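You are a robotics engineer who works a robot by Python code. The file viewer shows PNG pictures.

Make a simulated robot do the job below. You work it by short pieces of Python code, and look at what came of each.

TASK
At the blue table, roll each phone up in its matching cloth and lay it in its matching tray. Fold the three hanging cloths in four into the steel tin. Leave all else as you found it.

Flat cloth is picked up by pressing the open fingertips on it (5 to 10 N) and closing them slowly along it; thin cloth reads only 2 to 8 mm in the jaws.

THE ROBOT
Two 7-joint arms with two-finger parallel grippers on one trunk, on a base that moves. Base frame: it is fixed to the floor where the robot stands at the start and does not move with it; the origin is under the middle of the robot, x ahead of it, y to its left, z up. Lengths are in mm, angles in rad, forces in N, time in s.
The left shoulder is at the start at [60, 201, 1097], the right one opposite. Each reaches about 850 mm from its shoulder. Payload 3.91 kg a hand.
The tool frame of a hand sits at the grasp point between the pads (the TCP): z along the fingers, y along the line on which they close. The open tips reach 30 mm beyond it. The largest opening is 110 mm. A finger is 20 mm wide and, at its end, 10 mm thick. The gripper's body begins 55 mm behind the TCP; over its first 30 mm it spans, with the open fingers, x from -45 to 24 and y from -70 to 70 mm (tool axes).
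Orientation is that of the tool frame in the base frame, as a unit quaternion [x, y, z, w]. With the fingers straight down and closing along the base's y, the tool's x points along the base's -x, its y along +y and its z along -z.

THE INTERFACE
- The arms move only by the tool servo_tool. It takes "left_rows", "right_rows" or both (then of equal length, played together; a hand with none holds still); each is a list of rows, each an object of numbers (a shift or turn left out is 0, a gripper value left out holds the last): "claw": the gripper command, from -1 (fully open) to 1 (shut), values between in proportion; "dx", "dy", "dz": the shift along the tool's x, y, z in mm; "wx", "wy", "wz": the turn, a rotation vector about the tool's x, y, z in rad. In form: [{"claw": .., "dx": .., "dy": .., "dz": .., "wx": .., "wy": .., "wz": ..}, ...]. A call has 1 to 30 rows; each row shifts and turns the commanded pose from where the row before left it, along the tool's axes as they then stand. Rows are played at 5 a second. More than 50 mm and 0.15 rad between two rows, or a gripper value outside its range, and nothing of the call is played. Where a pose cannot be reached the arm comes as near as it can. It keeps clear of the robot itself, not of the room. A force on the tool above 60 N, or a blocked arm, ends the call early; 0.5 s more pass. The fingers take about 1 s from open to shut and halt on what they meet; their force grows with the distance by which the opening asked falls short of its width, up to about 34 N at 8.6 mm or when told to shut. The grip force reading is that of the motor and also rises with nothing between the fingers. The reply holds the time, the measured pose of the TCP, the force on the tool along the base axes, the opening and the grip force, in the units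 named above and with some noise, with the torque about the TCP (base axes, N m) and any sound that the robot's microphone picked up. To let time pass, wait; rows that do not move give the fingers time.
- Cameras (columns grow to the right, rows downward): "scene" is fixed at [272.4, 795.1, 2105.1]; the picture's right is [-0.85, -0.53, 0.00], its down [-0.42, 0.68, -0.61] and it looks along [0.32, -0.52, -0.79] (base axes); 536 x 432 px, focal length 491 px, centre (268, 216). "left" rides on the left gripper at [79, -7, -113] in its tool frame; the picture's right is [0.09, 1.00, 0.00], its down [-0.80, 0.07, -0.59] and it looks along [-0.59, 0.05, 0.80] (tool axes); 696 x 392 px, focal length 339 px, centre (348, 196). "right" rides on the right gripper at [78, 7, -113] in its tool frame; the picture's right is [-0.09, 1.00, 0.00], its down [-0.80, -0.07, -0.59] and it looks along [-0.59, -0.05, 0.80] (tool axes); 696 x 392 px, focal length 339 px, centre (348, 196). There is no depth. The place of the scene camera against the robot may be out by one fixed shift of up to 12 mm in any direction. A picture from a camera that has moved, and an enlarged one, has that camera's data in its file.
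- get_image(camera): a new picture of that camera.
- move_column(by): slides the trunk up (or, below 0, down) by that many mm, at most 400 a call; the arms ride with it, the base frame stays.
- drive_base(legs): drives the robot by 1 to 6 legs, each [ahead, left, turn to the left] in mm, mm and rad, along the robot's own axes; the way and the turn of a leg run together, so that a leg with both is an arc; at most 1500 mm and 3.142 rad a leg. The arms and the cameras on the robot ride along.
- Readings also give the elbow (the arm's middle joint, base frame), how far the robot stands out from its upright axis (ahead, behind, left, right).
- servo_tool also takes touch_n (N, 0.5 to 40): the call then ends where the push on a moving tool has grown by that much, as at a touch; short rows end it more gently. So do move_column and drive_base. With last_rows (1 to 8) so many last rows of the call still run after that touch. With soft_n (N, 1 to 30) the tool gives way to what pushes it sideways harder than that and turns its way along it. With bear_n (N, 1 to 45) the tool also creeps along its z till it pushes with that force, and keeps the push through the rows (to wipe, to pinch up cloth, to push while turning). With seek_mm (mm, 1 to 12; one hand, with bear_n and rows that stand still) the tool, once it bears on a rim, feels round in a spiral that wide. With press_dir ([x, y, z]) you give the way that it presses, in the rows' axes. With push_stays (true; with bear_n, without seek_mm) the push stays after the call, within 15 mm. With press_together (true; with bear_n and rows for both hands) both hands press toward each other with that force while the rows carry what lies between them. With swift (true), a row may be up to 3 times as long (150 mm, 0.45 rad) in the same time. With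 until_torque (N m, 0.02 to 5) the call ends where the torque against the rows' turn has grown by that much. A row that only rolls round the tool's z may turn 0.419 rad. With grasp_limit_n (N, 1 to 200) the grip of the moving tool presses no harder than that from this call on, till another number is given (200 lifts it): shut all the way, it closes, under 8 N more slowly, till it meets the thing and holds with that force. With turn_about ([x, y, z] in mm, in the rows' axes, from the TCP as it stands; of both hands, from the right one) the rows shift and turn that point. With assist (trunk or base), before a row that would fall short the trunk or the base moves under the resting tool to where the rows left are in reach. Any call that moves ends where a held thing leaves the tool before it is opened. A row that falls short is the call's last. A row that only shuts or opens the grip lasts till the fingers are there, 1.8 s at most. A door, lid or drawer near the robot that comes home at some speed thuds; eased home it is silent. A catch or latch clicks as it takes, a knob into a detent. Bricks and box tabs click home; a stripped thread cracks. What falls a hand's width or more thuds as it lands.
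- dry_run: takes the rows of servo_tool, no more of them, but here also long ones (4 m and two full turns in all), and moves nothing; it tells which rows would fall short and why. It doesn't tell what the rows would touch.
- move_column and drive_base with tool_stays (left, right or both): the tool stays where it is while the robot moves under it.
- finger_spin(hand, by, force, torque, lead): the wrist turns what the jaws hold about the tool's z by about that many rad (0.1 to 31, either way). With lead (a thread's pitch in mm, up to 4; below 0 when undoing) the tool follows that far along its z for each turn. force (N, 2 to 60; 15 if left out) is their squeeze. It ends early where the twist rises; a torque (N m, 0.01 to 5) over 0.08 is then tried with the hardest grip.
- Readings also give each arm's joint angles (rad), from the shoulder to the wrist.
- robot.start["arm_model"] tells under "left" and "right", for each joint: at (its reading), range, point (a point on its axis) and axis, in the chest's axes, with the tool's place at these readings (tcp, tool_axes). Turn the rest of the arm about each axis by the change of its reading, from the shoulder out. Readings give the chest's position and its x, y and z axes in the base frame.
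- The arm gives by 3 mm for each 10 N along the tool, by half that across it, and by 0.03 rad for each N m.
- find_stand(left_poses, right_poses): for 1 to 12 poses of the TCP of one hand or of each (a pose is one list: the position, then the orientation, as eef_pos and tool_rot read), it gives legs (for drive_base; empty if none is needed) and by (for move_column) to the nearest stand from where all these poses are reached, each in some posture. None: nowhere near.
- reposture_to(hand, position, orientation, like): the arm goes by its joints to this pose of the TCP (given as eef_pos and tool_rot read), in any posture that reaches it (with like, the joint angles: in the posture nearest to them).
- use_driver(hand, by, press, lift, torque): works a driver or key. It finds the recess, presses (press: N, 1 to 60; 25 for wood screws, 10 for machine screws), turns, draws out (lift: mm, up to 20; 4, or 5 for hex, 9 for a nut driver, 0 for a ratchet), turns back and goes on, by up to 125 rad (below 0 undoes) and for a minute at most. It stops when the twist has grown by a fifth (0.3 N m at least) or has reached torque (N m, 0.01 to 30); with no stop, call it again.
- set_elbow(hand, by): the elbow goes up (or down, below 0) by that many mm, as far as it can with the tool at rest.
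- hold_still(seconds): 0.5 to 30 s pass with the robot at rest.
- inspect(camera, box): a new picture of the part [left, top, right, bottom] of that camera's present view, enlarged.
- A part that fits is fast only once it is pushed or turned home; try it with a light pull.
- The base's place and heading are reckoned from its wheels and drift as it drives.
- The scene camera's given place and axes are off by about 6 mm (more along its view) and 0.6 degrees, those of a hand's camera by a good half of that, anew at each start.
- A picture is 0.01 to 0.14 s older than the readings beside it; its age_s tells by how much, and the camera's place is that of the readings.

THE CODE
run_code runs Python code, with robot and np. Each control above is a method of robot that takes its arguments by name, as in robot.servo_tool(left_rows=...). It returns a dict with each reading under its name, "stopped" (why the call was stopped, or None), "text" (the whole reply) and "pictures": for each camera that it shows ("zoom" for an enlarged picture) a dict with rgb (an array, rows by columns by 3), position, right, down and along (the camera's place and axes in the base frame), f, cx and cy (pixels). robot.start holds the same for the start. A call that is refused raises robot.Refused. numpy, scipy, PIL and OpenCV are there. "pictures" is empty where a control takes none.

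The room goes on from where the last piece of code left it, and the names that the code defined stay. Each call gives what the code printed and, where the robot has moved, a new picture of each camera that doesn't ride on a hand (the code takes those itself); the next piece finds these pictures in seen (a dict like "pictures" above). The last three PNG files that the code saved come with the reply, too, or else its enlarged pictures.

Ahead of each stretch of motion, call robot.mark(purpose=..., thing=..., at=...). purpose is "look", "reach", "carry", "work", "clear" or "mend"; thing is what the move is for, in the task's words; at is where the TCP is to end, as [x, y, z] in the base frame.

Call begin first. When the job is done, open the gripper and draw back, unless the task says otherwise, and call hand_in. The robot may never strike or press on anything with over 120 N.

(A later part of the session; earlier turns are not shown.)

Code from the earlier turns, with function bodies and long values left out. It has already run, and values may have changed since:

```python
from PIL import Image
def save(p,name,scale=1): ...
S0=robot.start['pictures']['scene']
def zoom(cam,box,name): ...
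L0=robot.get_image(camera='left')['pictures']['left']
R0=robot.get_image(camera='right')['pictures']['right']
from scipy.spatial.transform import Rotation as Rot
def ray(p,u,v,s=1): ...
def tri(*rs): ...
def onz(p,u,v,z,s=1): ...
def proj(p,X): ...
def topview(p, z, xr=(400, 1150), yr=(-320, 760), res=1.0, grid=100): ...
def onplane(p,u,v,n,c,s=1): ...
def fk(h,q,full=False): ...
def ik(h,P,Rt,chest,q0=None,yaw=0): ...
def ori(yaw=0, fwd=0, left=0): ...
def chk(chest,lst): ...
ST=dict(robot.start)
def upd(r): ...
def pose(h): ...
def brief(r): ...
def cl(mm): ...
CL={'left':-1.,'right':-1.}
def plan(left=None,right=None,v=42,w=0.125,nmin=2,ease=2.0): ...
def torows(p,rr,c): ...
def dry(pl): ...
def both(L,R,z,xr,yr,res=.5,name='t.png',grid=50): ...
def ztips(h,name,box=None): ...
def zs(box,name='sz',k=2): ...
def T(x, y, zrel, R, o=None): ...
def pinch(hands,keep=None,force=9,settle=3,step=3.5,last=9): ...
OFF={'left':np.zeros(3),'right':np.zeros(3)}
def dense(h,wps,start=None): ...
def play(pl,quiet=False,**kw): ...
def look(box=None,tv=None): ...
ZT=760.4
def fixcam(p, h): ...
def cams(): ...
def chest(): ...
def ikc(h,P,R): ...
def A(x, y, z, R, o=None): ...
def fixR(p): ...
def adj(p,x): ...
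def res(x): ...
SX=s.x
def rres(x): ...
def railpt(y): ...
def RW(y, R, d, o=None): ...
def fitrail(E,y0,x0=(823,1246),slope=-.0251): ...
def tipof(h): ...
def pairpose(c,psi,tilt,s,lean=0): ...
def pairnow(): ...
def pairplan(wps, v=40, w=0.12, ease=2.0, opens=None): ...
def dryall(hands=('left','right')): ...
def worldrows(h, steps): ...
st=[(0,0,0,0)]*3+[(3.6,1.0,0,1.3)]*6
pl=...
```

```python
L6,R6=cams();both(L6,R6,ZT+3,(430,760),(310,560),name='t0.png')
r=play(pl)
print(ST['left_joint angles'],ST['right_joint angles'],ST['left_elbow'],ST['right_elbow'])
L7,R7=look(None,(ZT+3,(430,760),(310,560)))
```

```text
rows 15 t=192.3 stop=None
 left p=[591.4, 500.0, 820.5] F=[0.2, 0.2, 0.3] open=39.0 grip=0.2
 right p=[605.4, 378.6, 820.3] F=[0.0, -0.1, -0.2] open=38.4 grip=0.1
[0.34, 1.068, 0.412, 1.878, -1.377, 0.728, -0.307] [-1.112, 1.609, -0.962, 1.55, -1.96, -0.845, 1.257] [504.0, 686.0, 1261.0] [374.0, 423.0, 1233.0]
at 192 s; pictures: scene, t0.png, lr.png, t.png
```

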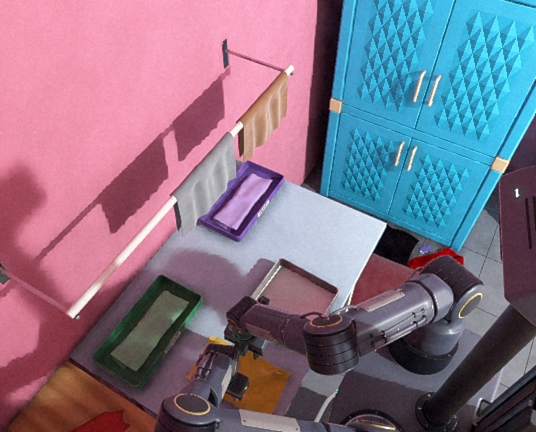

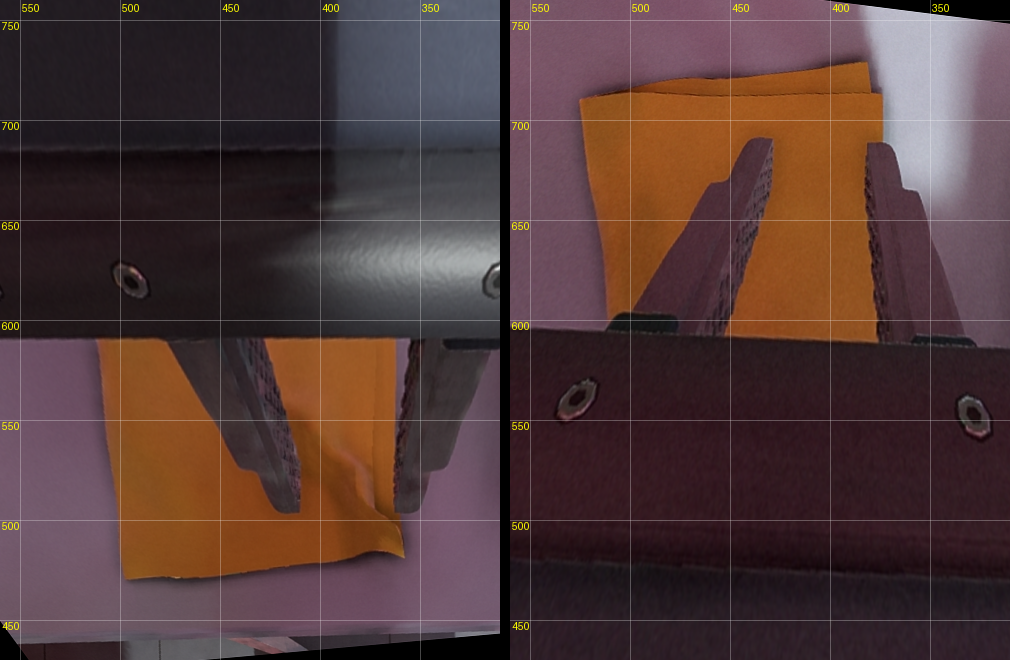

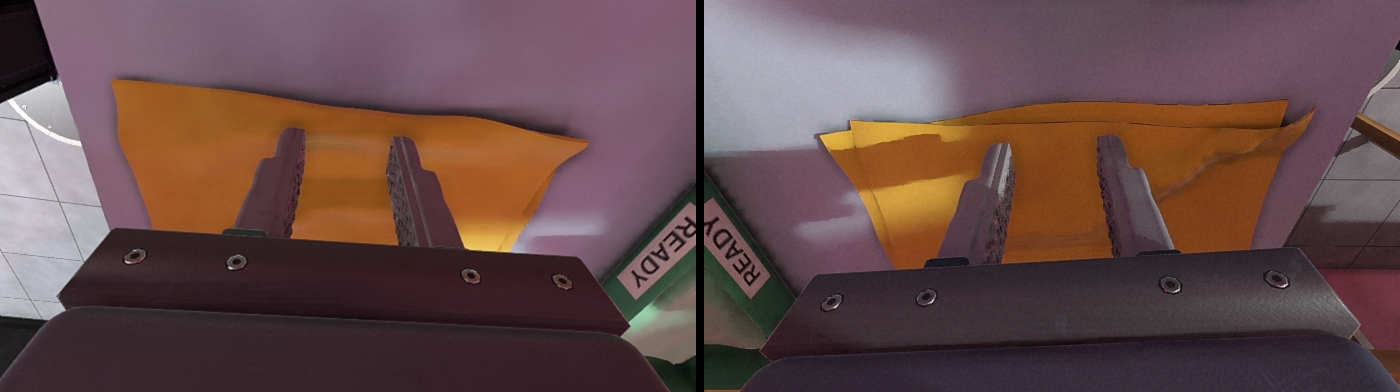

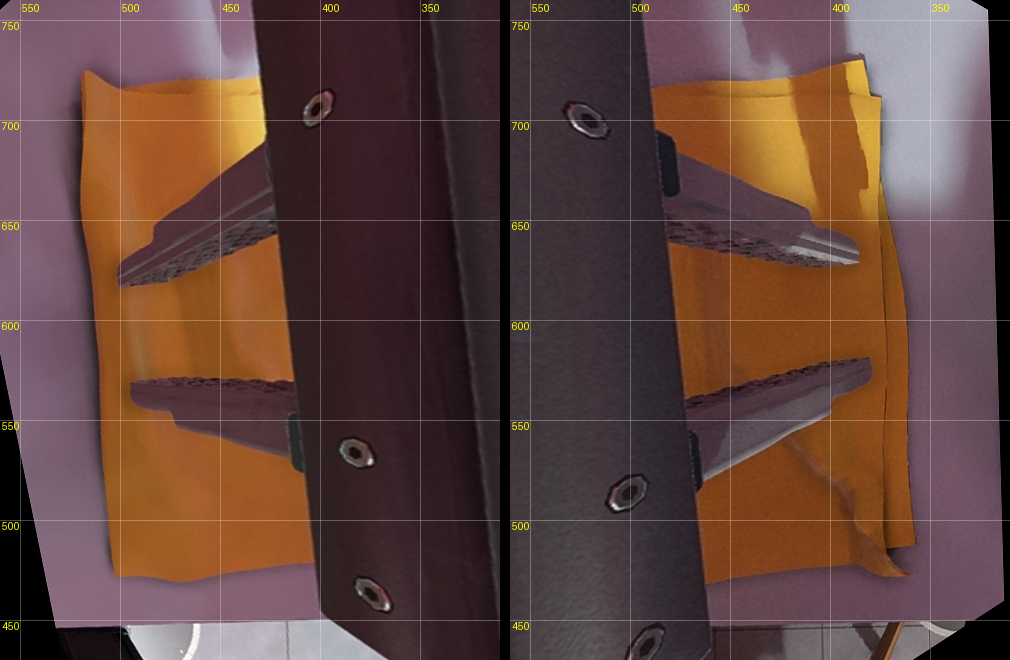

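```python
pl=pairplan([(597,439,ZT+4,4,0,121,0)],v=10,ease=1.2);play(pl)
r=pinch(['left','right'],keep=None,force=9,step=3.5,last=12)
ztips('left','lz');ztips('right','rz');L7,R7=look()
```

```text
rows 4 t=193.4 stop=None
 left p=[593.1, 499.7, 794.2] F=[-0.2, 0.2, 0.3] open=39.0 grip=0.1
 right p=[601.5, 379.2, 794.1] F=[0.1, 0.1, -0.2] open=38.4 grip=0.1
rows 14 t=203.0 stop=None
 left p=[593.2, 499.5, 792.2] F=[1.6, 0.3, 6.8] open=7.6 grip=18.2
 right p=[601.2, 379.8, 792.3] F=[-0.2, -0.4, 9.8] open=0.0 grip=26.2
at 203 s; pictures: scene, lz.png, rz.png, lr.png
```

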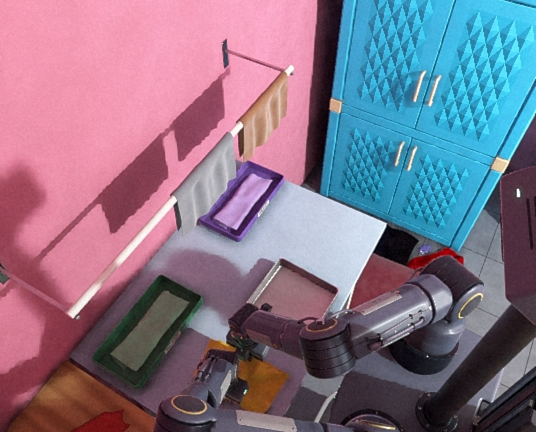

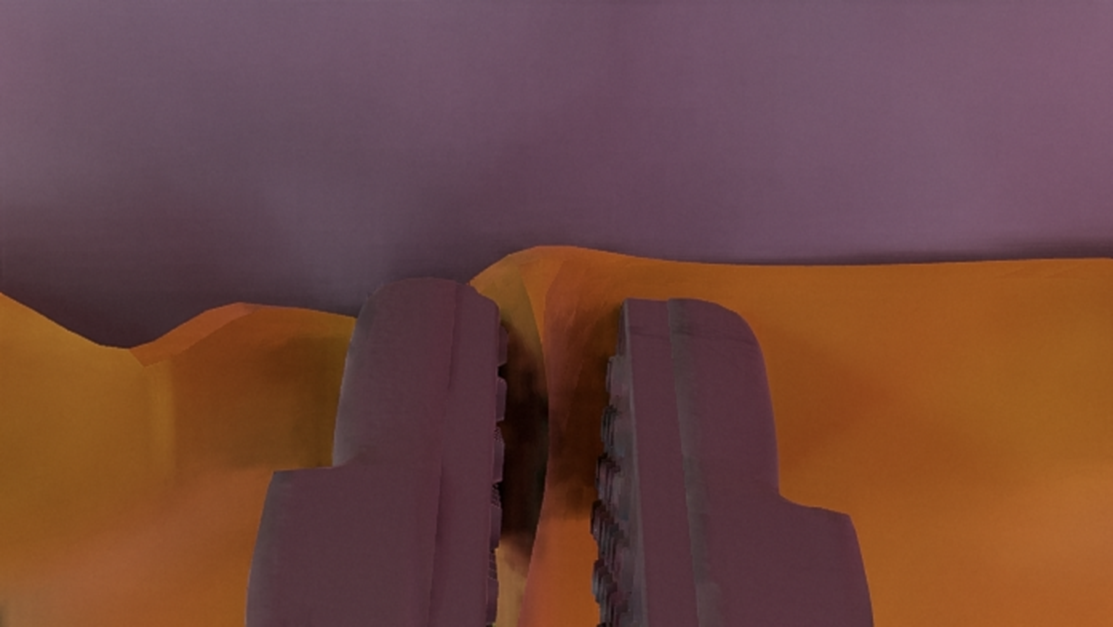

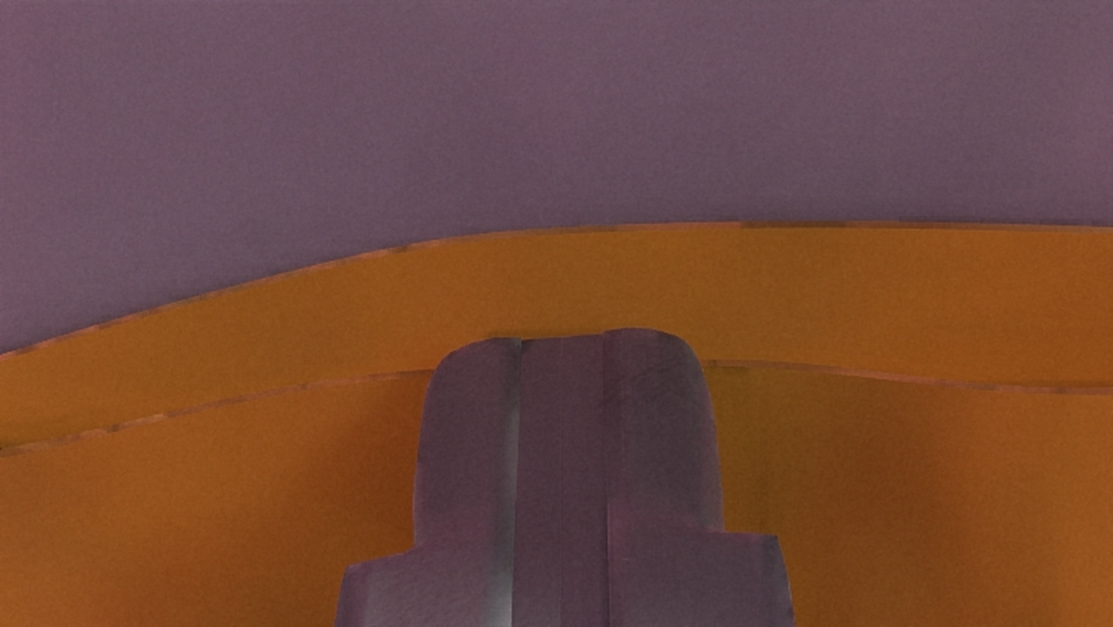

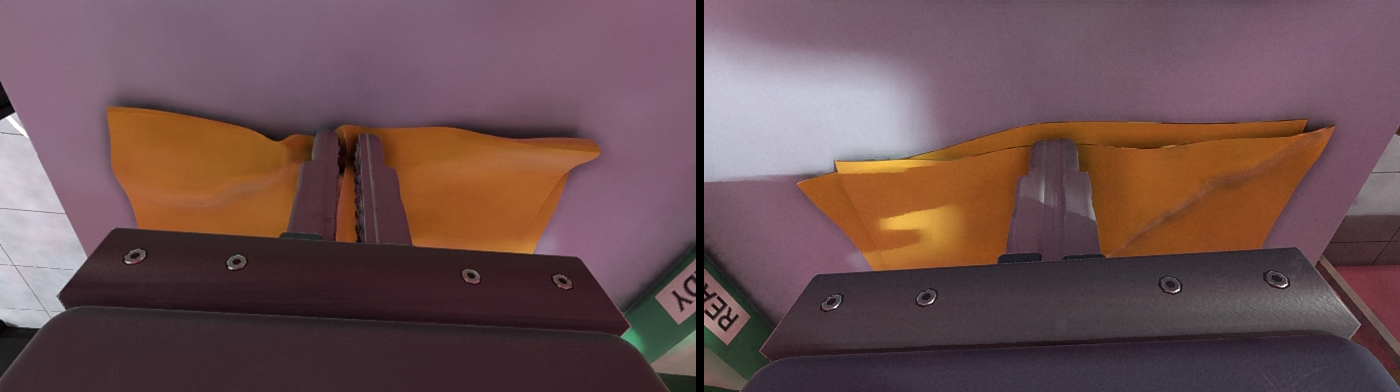

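```python
robot.mark(purpose='mend',thing='yellow cloth',at=[601,382,793])
play(plan(right=[T(601,380,9,ori(94),0),T(601,381,10,ori(94),72),T(601,382,4,ori(94),72)],v=[5,0.3,5],ease=1))
L7,R7=cams();both(L7,R7,ZT+3,(430,760),(310,560))
r=pinch(['right'],keep=None,force=11,step=6,last=14)
ztips('right','rz');L7,R7=look()
```

```text
rows 10 t=207.0 stop=None
 left p=[593.2, 499.6, 792.2] F=[1.6, 0.4, 7.9] open=7.6 grip=18.1
 right p=[600.0, 381.1, 794.5] F=[0.0, 0.1, -0.1] open=70.0 grip=0.1
rows 16 t=212.8 stop=None
 left p=[592.9, 499.6, 792.2] F=[1.0, 0.4, 7.7] open=7.6 grip=17.8
 right p=[601.9, 381.8, 793.9] F=[1.6, -0.1, 11.4] open=8.6 grip=24.7
at 213 s; pictures: scene, t.png, rz.png, lr.png
```

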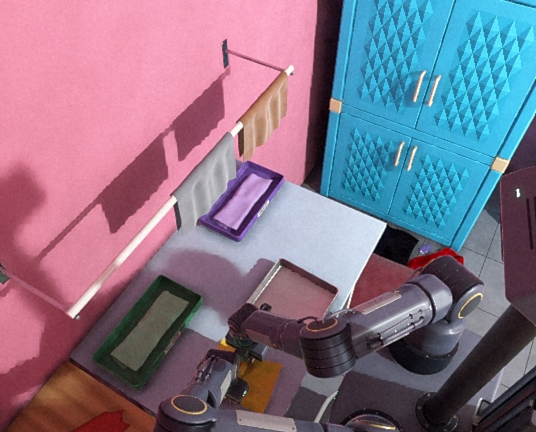

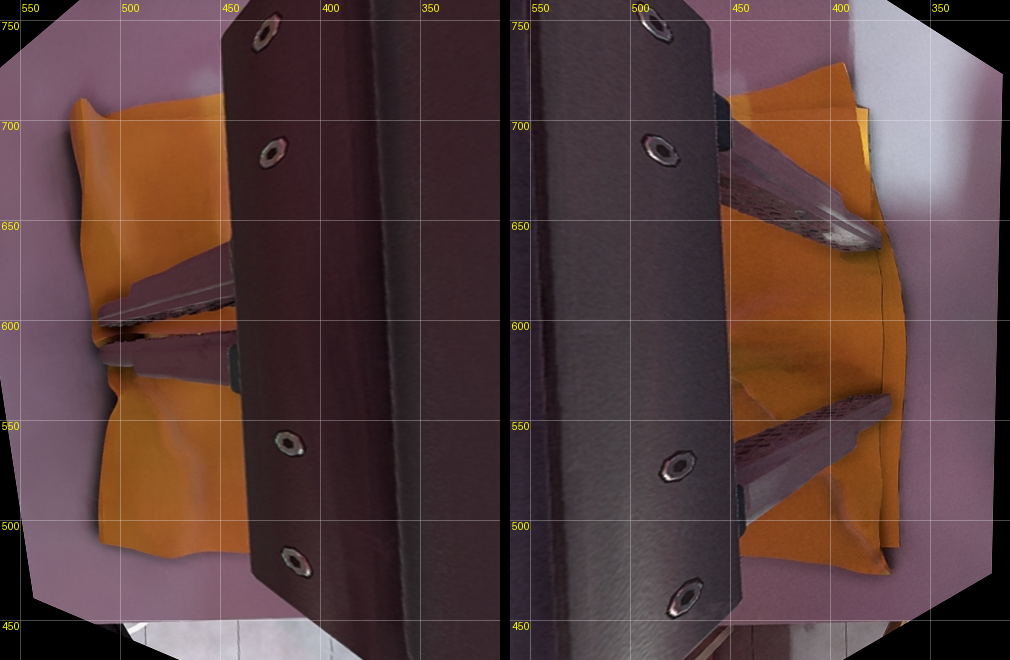

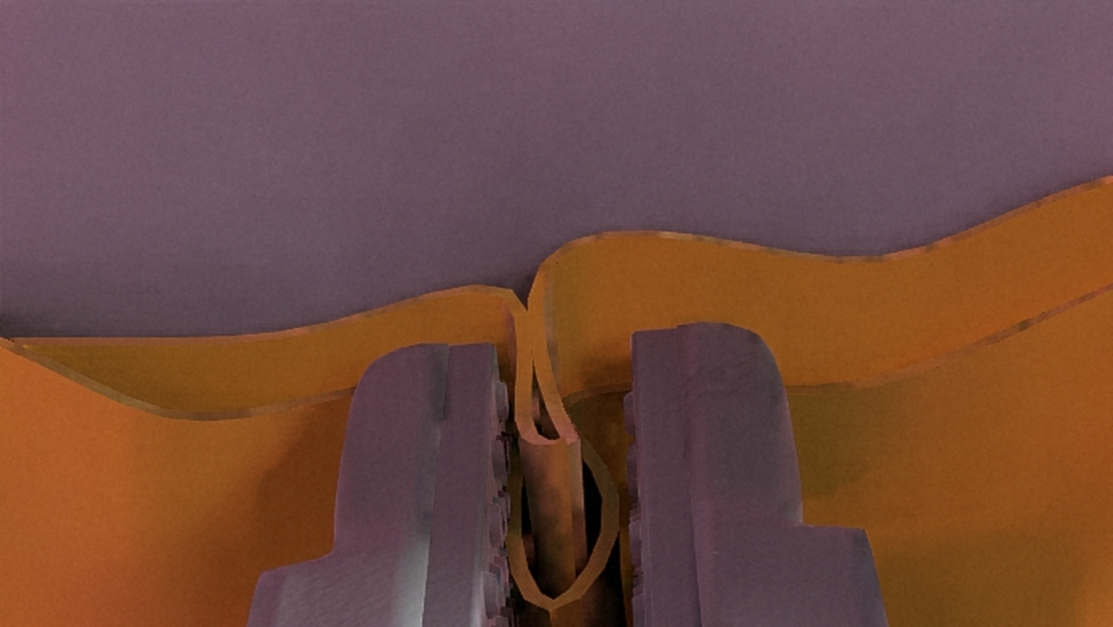

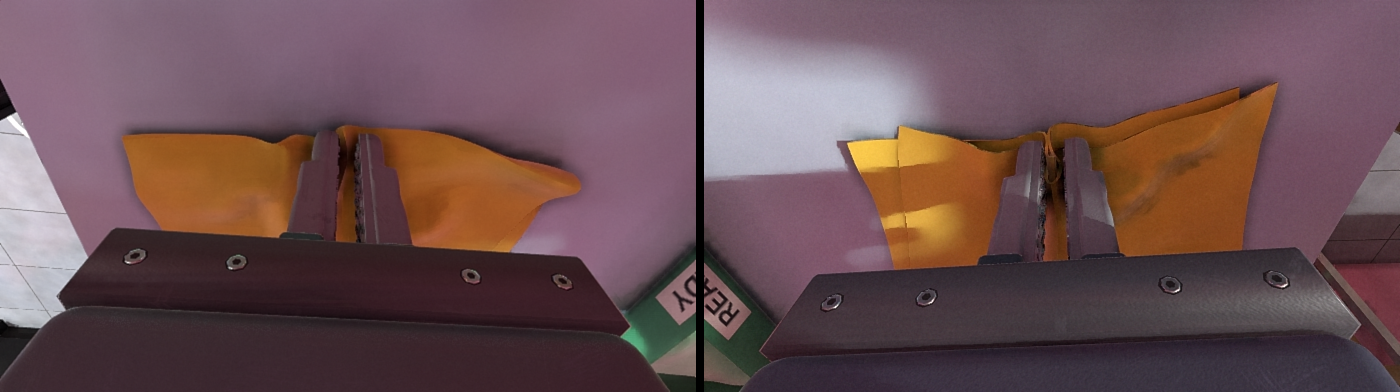

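```python
robot.mark(purpose='carry',thing='yellow cloth',at=[545,235,805])
s0=pairnow();print(s0);S=s0[5]
pl=pairplan([(597,440,ZT+50,4,0,S,0),(600,425,ZT+150,3,0,S,0)],v=[16,26]);dryall();r=play(pl)
L7,R7=look([180,230,350,400]);ztips('left','lz',[200,0,500,220])
```

```text
[597.5 440.6 758.6   4.3   0.2 117.8   0.3]
every row is in reach
rows 10 t=215.9 stop=None
 left p=[597.1, 483.6, 941.2] F=[0.2, 0.2, 0.3] open=2.2 grip=34.4
 right p=[602.6, 365.9, 939.8] F=[0.0, 0.0, -0.5] open=4.4 grip=34.0
at 217 s; pictures: scene, lr.png, sz.png, lz.png
```

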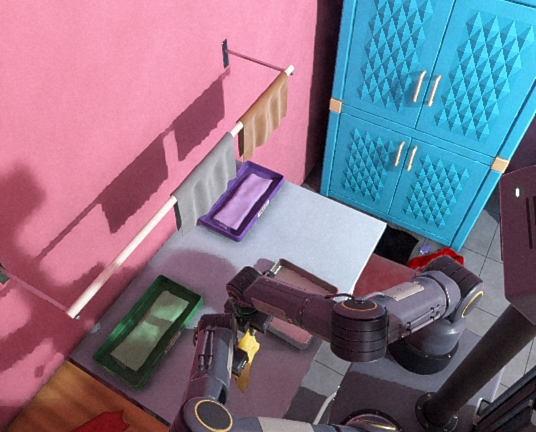

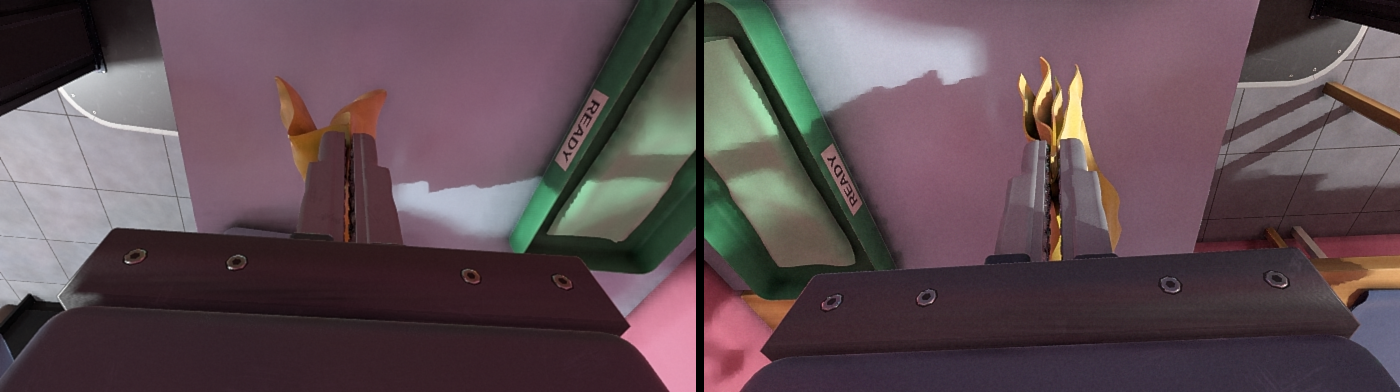

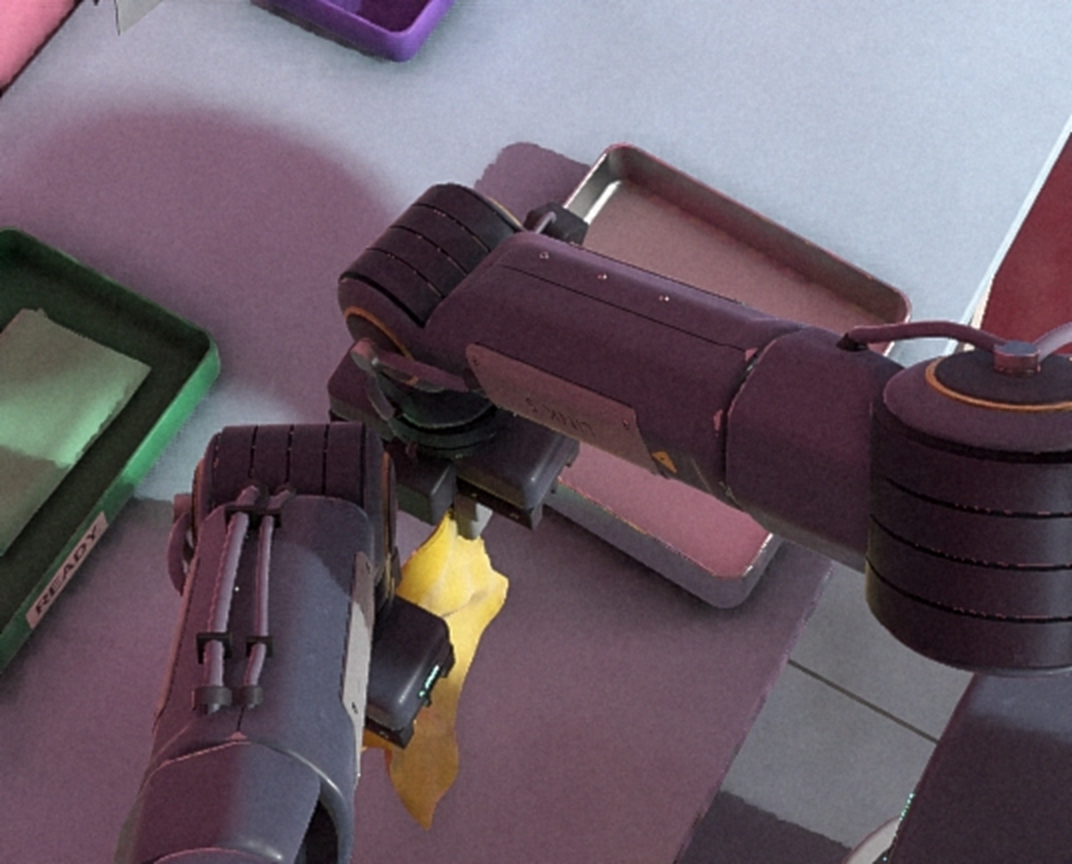

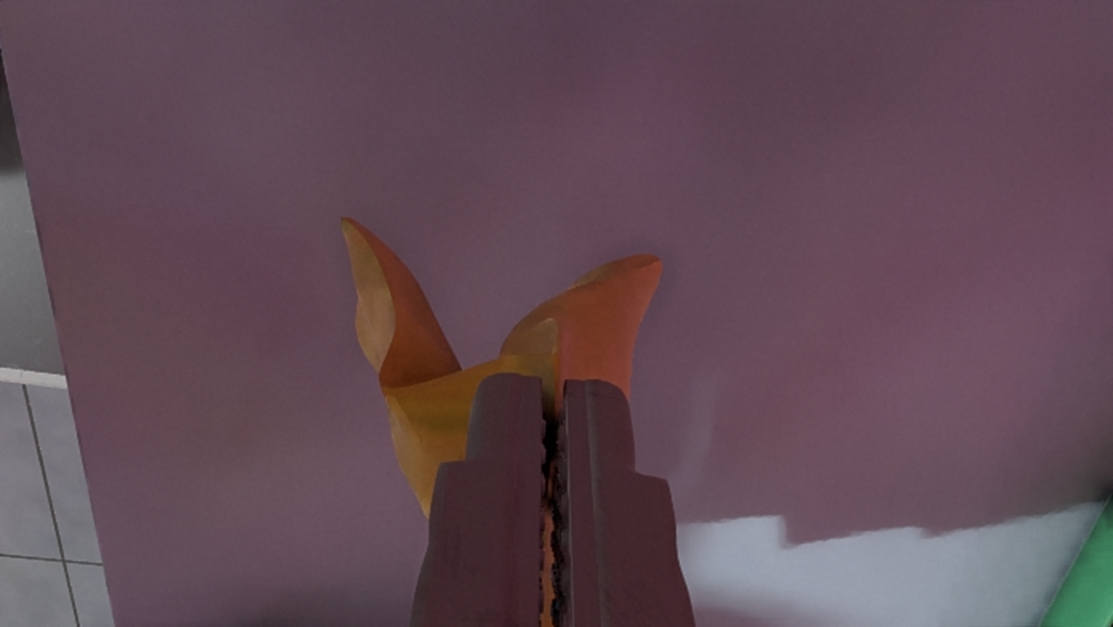

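```python
ims=[topview(p,805,(450,720),(40,310),.55,50) for p in(L0,fixR(R0),adj(S0,SX))]
im=Image.new('RGB',(sum(i.width for i in ims),ims[0].height));x=0
for i in ims: im.paste(i,(x,0));x+=i.width
im.save('t.png')
```

```text
at 217 s; pictures: t.png
```

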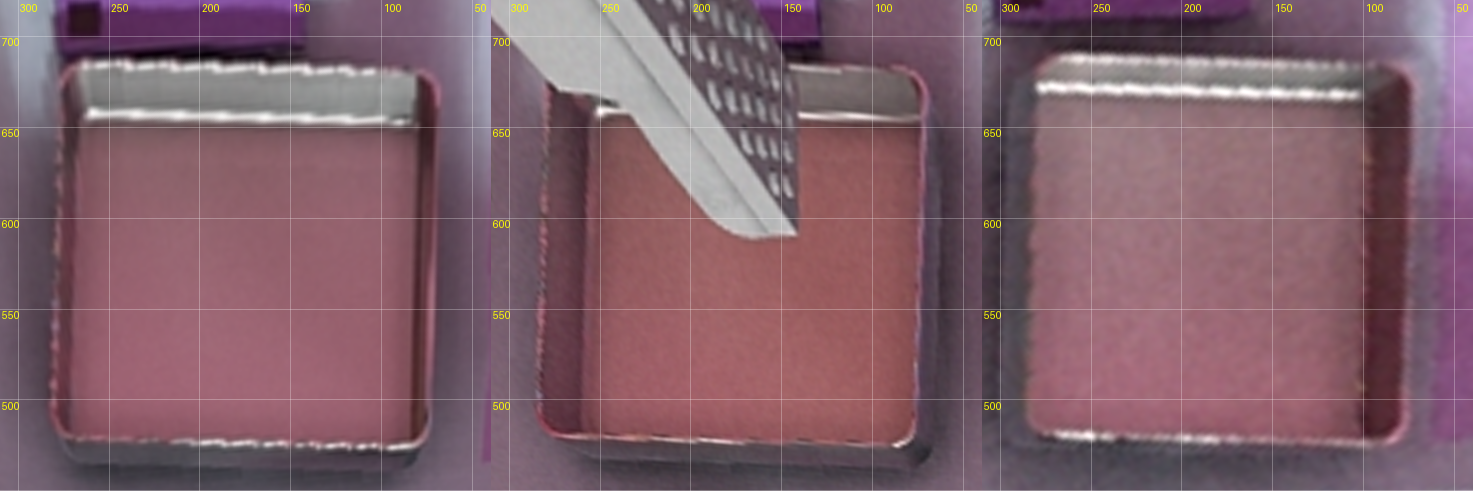

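```python
def laypath(S,floor=0,yc=180,xe=540,psi=-1.5):
    return [(742,yc,ZT+128,psi,6,S,0),(690,yc,ZT+112,psi,8,S,0),(625,yc,ZT+82+floor*.5,psi,13,S,0),(575,yc,ZT+46+floor,psi,18,S,0),(xe,yc,ZT+16+floor,psi,22,S,0)]
pl=pairplan([(670,320,ZT+168,1,3,S,0),(738,205,ZT+160,-1,5,S,0)]+laypath(S),v=[36,36,22,22,22,18,14],w=.08)
if dryall():
    r=play(pl)
    L7,R7=look([235,250,345,355],(ZT+6,(450,720),(40,310)))
```

```text
every row is in reach
rows 25 t=223.5 stop=None
 left p=[529.9, 238.3, 805.4] F=[1.3, 0.2, 5.4] open=2.2 grip=34.0
 right p=[526.0, 121.9, 803.3] F=[-0.7, -0.3, 0.5] open=4.4 grip=34.2
at 224 s; pictures: scene, lr.png, t.png, sz.png
```

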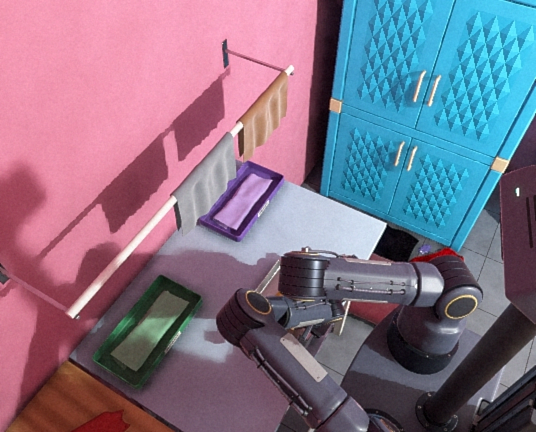

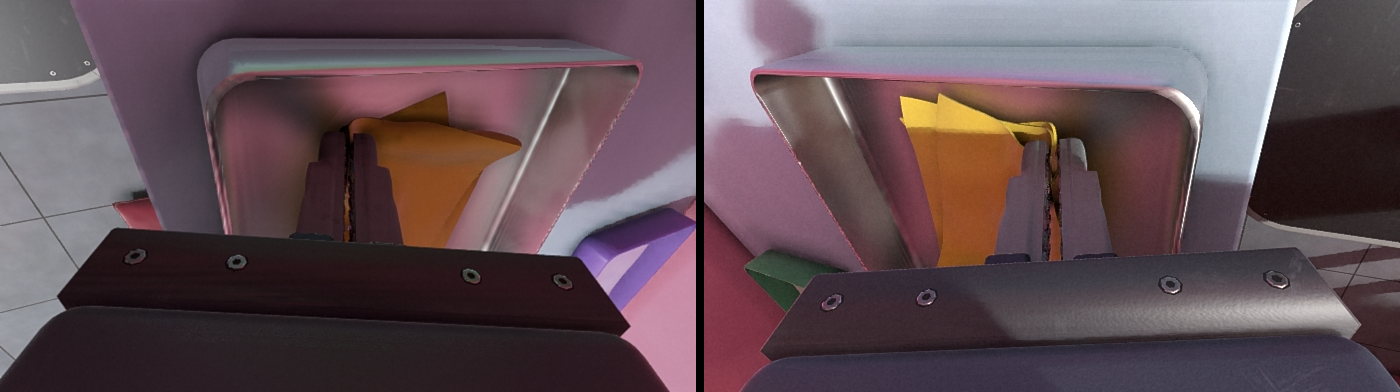

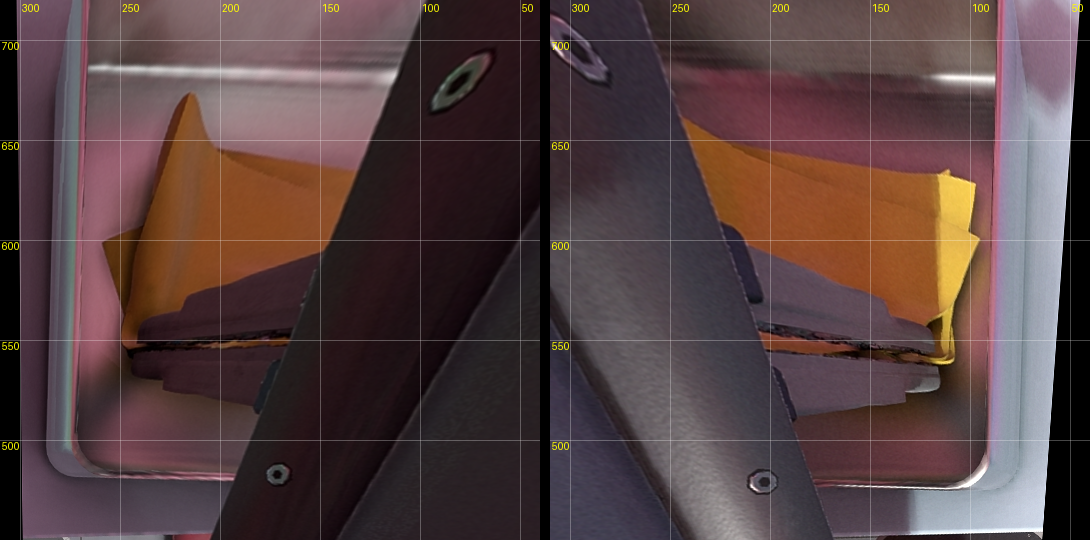

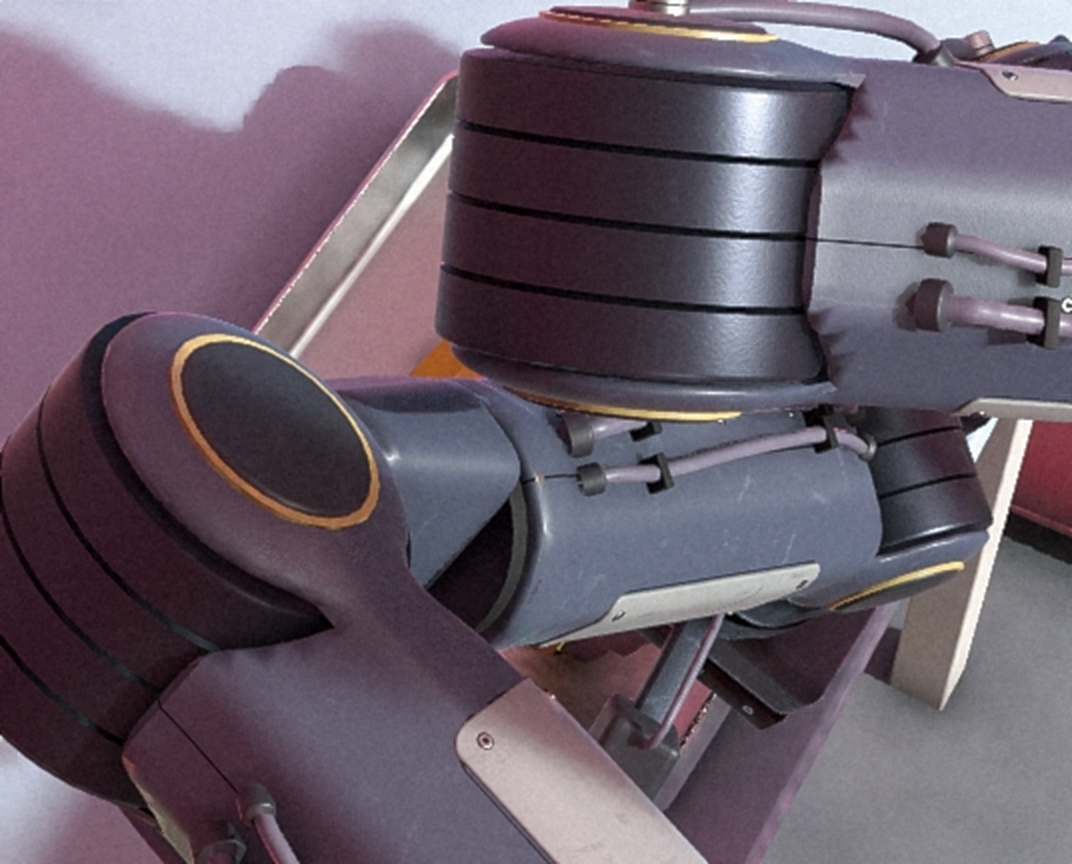

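```python
ztips('left','lz',[260,50,560,230]);ztips('right','rz',[160,60,460,240])
print(ST['left_joint angles'],ST['right_joint angles'],ST['left_elbow'],ST['right_elbow'],ST['left_torque'],ST['right_torque'])
def links(h):
    Rc=np.array(ST['chest axes']).T;P,R,pts=fk(h,np.array(ST[h+'_joint angles']),True);return np.vstack([pts[[1,3,5]],P])@Rc.T+chest()
def segd(a,b,c,d):
    t=np.linspace(0,1,40)[:,None];return np.linalg.norm((a+(b-a)*t)[:,None]-(c+(d-c)*t)[None],axis=-1).min()
def armgap():
    A_,B_=links('left'),links('right');print(np.array([[segd(A_[i],A_[i+1],B_[j],B_[j+1]) for j in range(3)] for i in range(3)]))
armgap()
```

```text
[-0.305, 1.482, 0.518, 1.819, -1.962, 1.038, 0.654] [-0.667, 1.518, -0.92, 2.295, -0.557, -0.859, -0.539] [546.0, 452.0, 1204.0] [489.9, 324.0, 1230.0] [-0.1, -0.06, -0.03] [0.03, -0.11, 0.03]
[[141.1 141.1 398.9]
 [112.5  89.  117.3]
 [209.8  89.  116.4]]
at 224 s; pictures: lz.png, rz.png
```

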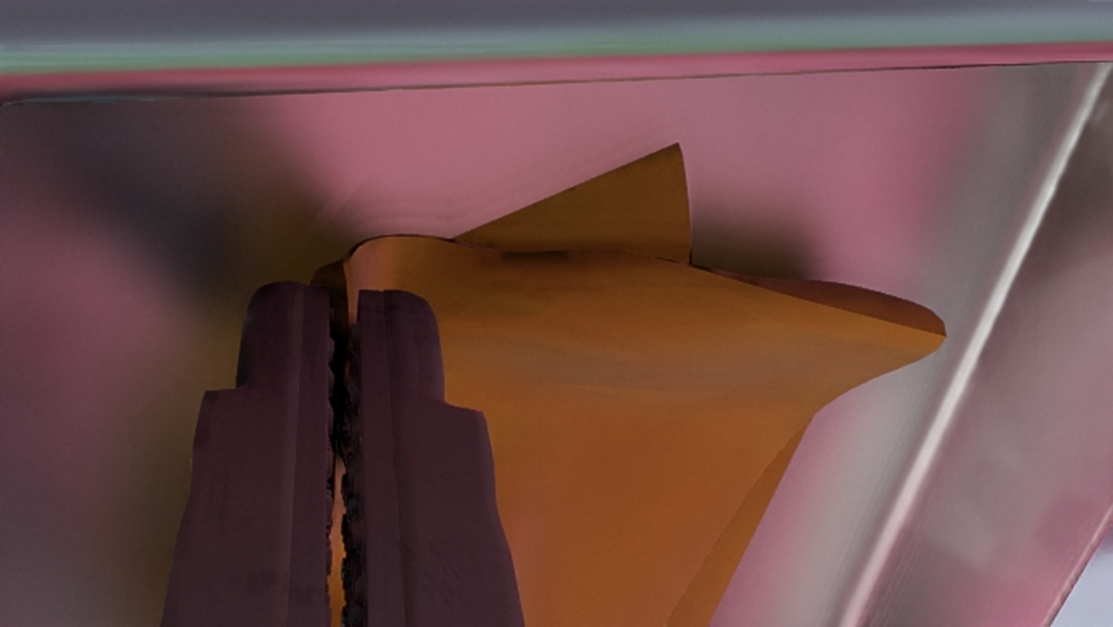

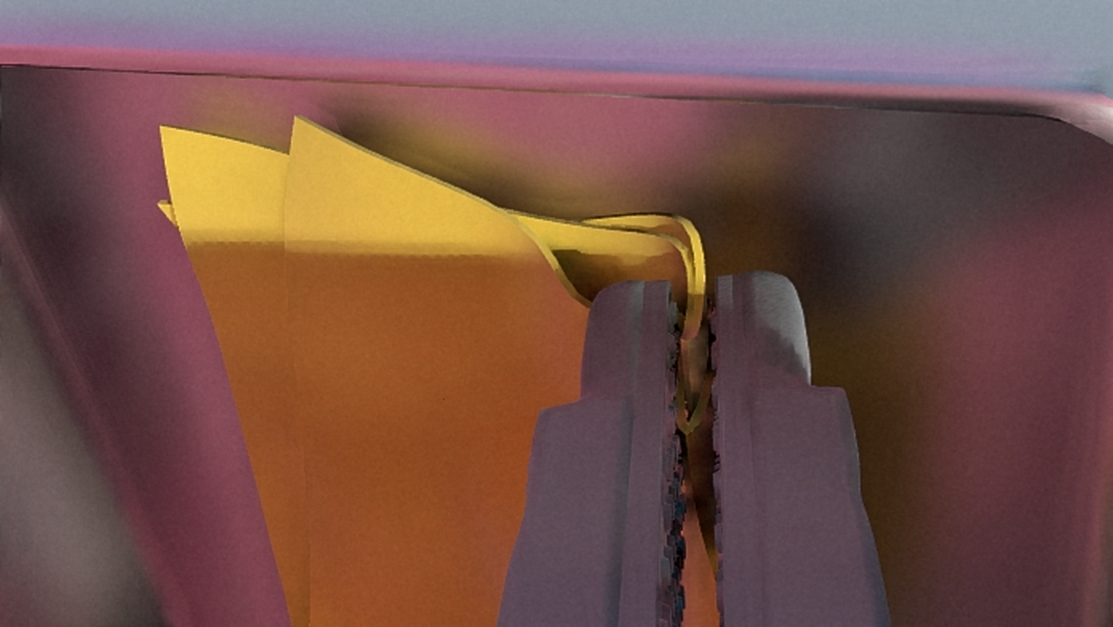

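```python
robot.mark(purpose='mend',thing='yellow cloth',at=[632,238,803])
r=upd(robot.set_elbow(hand='right',by=170));brief(r);print(r['right_elbow'],r['right_joint angles']);armgap()
OFF['left']=np.array([0,0,-1.2])
w1=[(548,180,ZT+70,-1.5,14,S,0),(535,180,ZT+135,-1.5,5,S,0),(490,180,ZT+172,-1.5,0,S,0),(440,180,ZT+160,-1.5,-4,S,0),(432,180,ZT+132,-1.5,-6,S,0)]
w2=[(475,180,ZT+112,-1.5,-8,S,0),(538,180,ZT+82,-1.5,-13,S,0),(588,180,ZT+47,-1.5,-18,S,0),(622,180,ZT+18,-1.5,-22,S,0)]
pl=pairplan(w1+w2,v=[22,26,26,22,18,22,22,18,14],w=.08);dryall()
```

```text
t=224.8 stop=None
 left p=[529.7, 238.2, 805.5] F=[0.8, 0.1, 5.2] open=2.2 grip=34.0
 right p=[526.3, 121.3, 803.8] F=[-0.5, 0.0, 0.1] open=4.4 grip=33.9
[523.0, 175.0, 1293.0] [-0.293, 1.182, -0.553, 2.293, -0.202, -0.646, -1.272]
[[291.7 289.7 398.7]
 [239.1 115.8 117.5]
 [248.9 115.8 116.6]]
every row is in reach
at 225 s; pictures: scene
```

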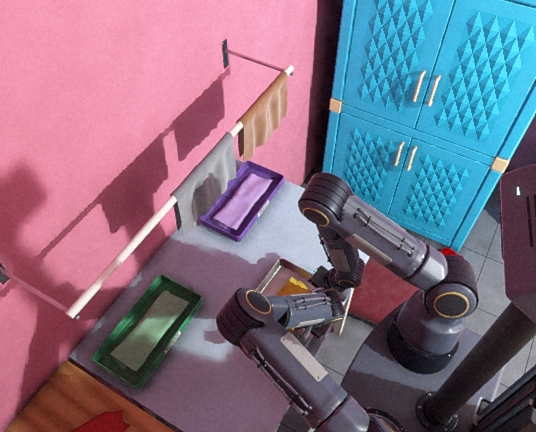

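```python
r=play(pairplan(w1,v=[22,26,26,22,18],w=.08));armgap()
L7,R7=look();ztips('left','lz',[200,0,500,220])
```

```text
rows 14 t=228.8 stop=None
 left p=[437.9, 239.8, 922.5] F=[0.2, 0.1, 0.3] open=2.0 grip=34.3
 right p=[433.2, 121.3, 921.6] F=[0.1, 0.2, -0.1] open=4.2 grip=34.0
[[401.6 403.7 409.2]
 [241.2 118.8 118.8]
 [241.2 118.8 118.4]]
at 230 s; pictures: scene, lr.png, lz.png
```

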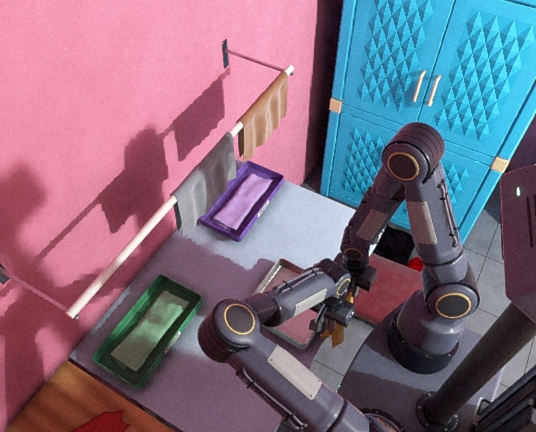

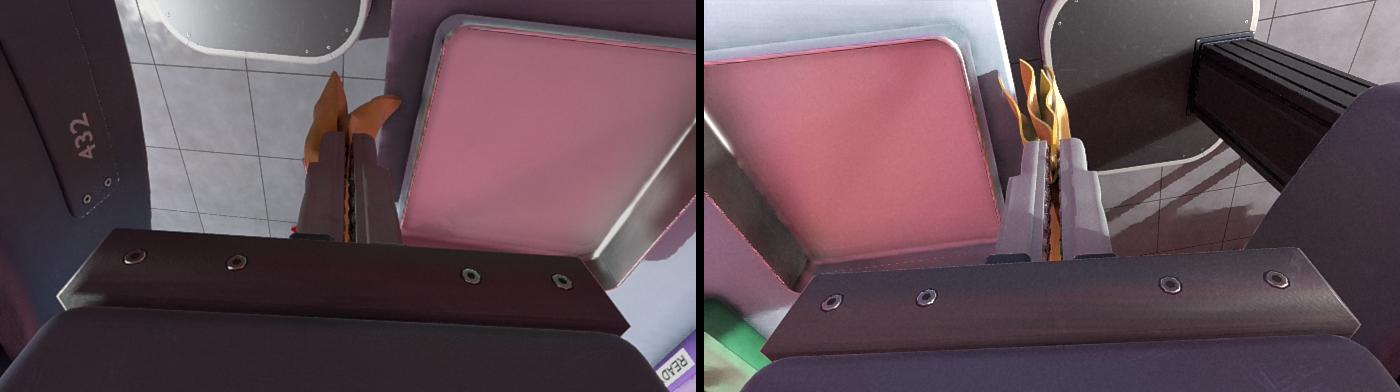

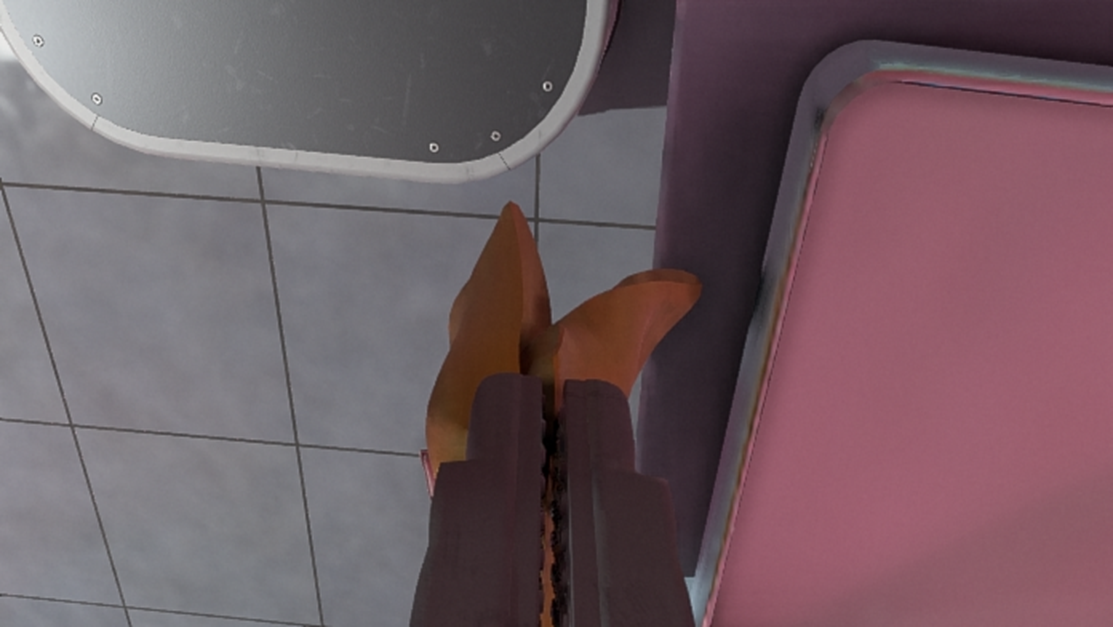

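```python
robot.mark(purpose='carry',thing='yellow cloth',at=[632,238,803])
r=play(pairplan(w2,v=[20,22,18,14],w=.08))
L7,R7=look(None,(ZT+6,(450,720),(40,310)));zs([235,250,345,355])
```

```text
rows 15 t=233.1 stop=None
 left p=[635.7, 238.7, 806.6] F=[-0.1, 0.2, 1.9] open=2.0 grip=33.7
 right p=[630.8, 121.0, 806.7] F=[0.1, 0.5, 3.6] open=4.4 grip=33.7
at 233 s; pictures: scene, lr.png, t.png, sz.png
```

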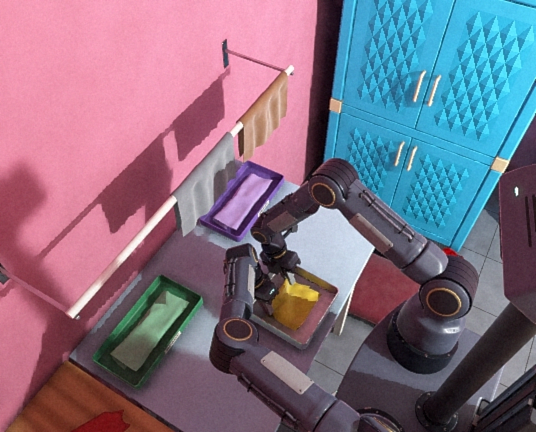

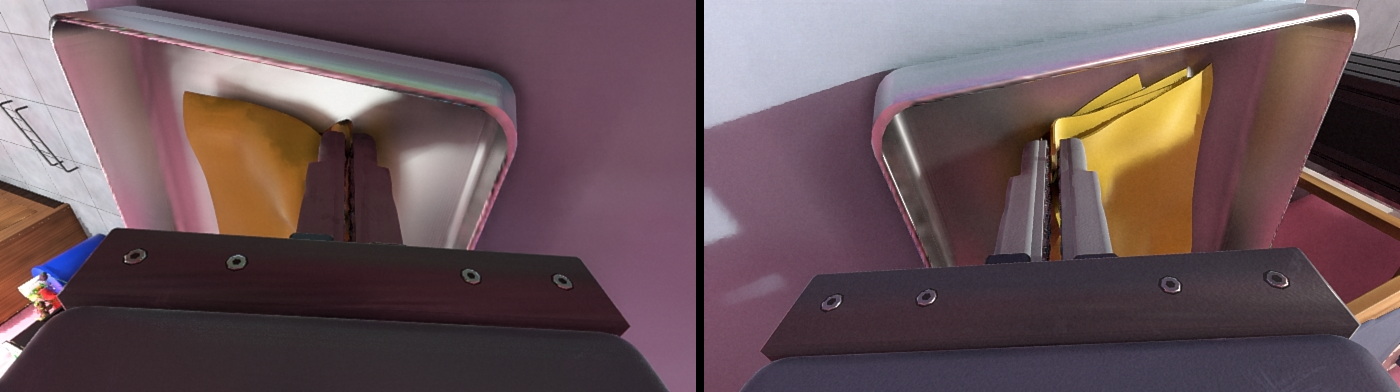

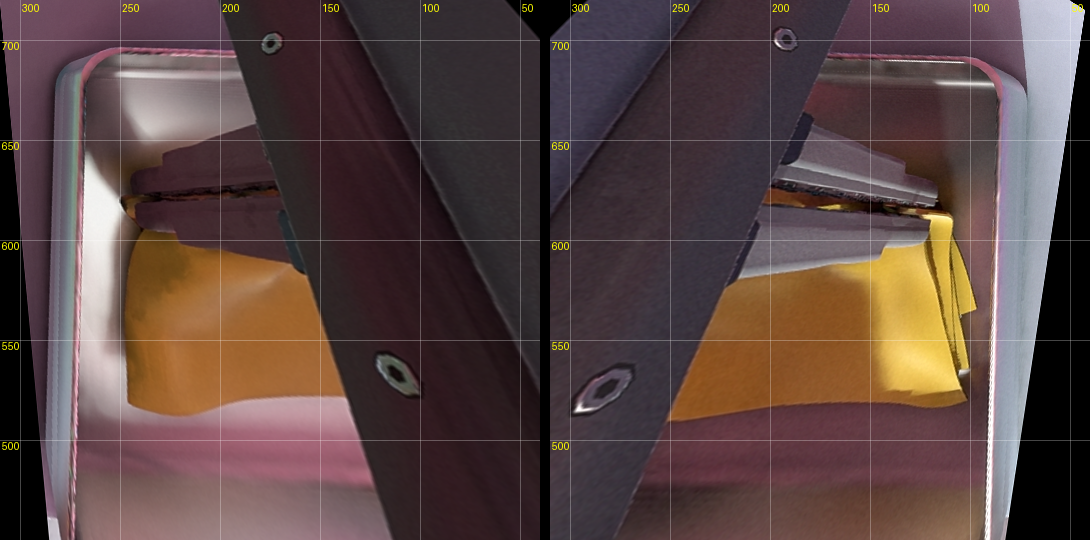

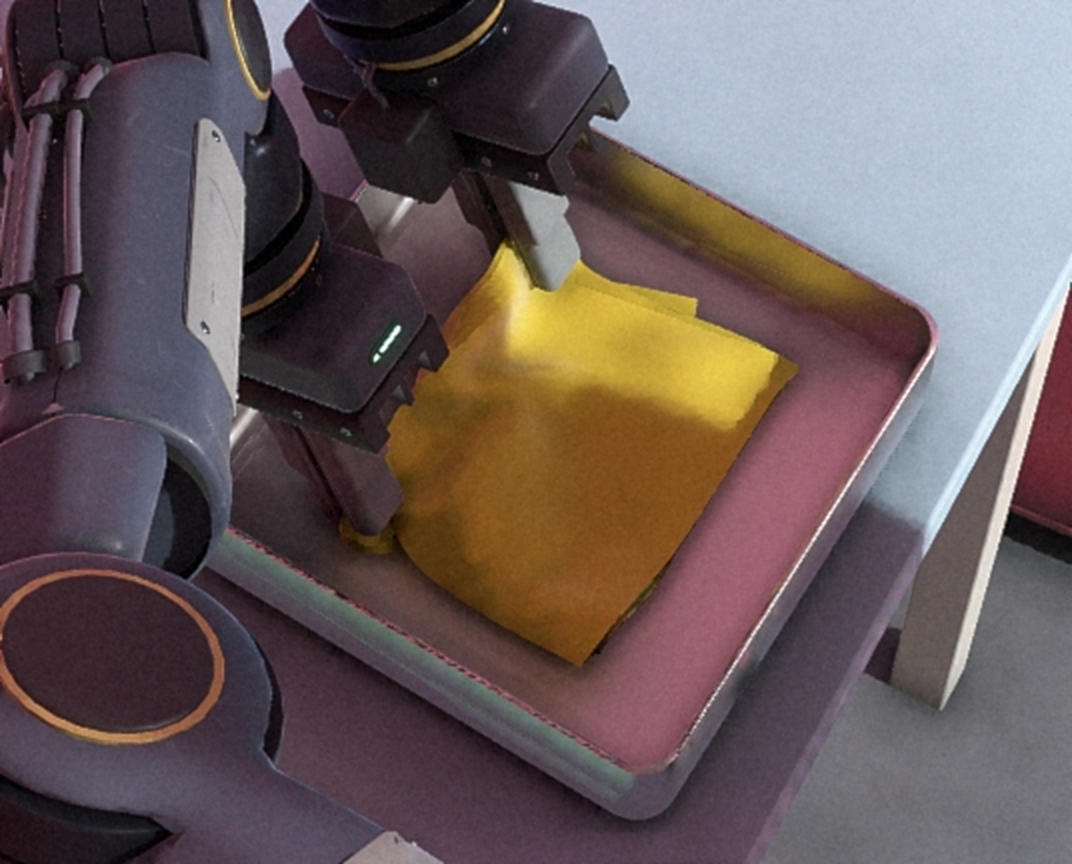

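```python
robot.mark(purpose='clear',thing='yellow cloth',at=[650,238,900])
OFF['left']=np.array([0,0,-.5]);OFF['right']=np.array([0,0,-1.])
pl=pairplan([(624,180,ZT+20,-1.5,-22,S,0),(636,180,ZT+21,-1.5,-18,S,0),(645,180,ZT+36,-1.5,-12,S,0),(645,182,ZT+90,-1,-3,S+20,0)],v=[2,8,12,26],w=.08,opens=[16,16,16,30],ease=1.2)
if dryall():
    r=play(pl)
    L7,R7=look(None,(ZT+8,(450,720),(40,310)));zs([240,255,345,355])
```

```text
every row is in reach
rows 8 t=235.4 stop=None
 left p=[647.7, 251.9, 880.9] F=[0.2, 0.5, 0.3] open=30.6 grip=0.0
 right p=[646.0, 113.0, 880.5] F=[-0.1, 0.1, 0.0] open=30.4 grip=0.2
at 235 s; pictures: scene, lr.png, t.png, sz.png
```

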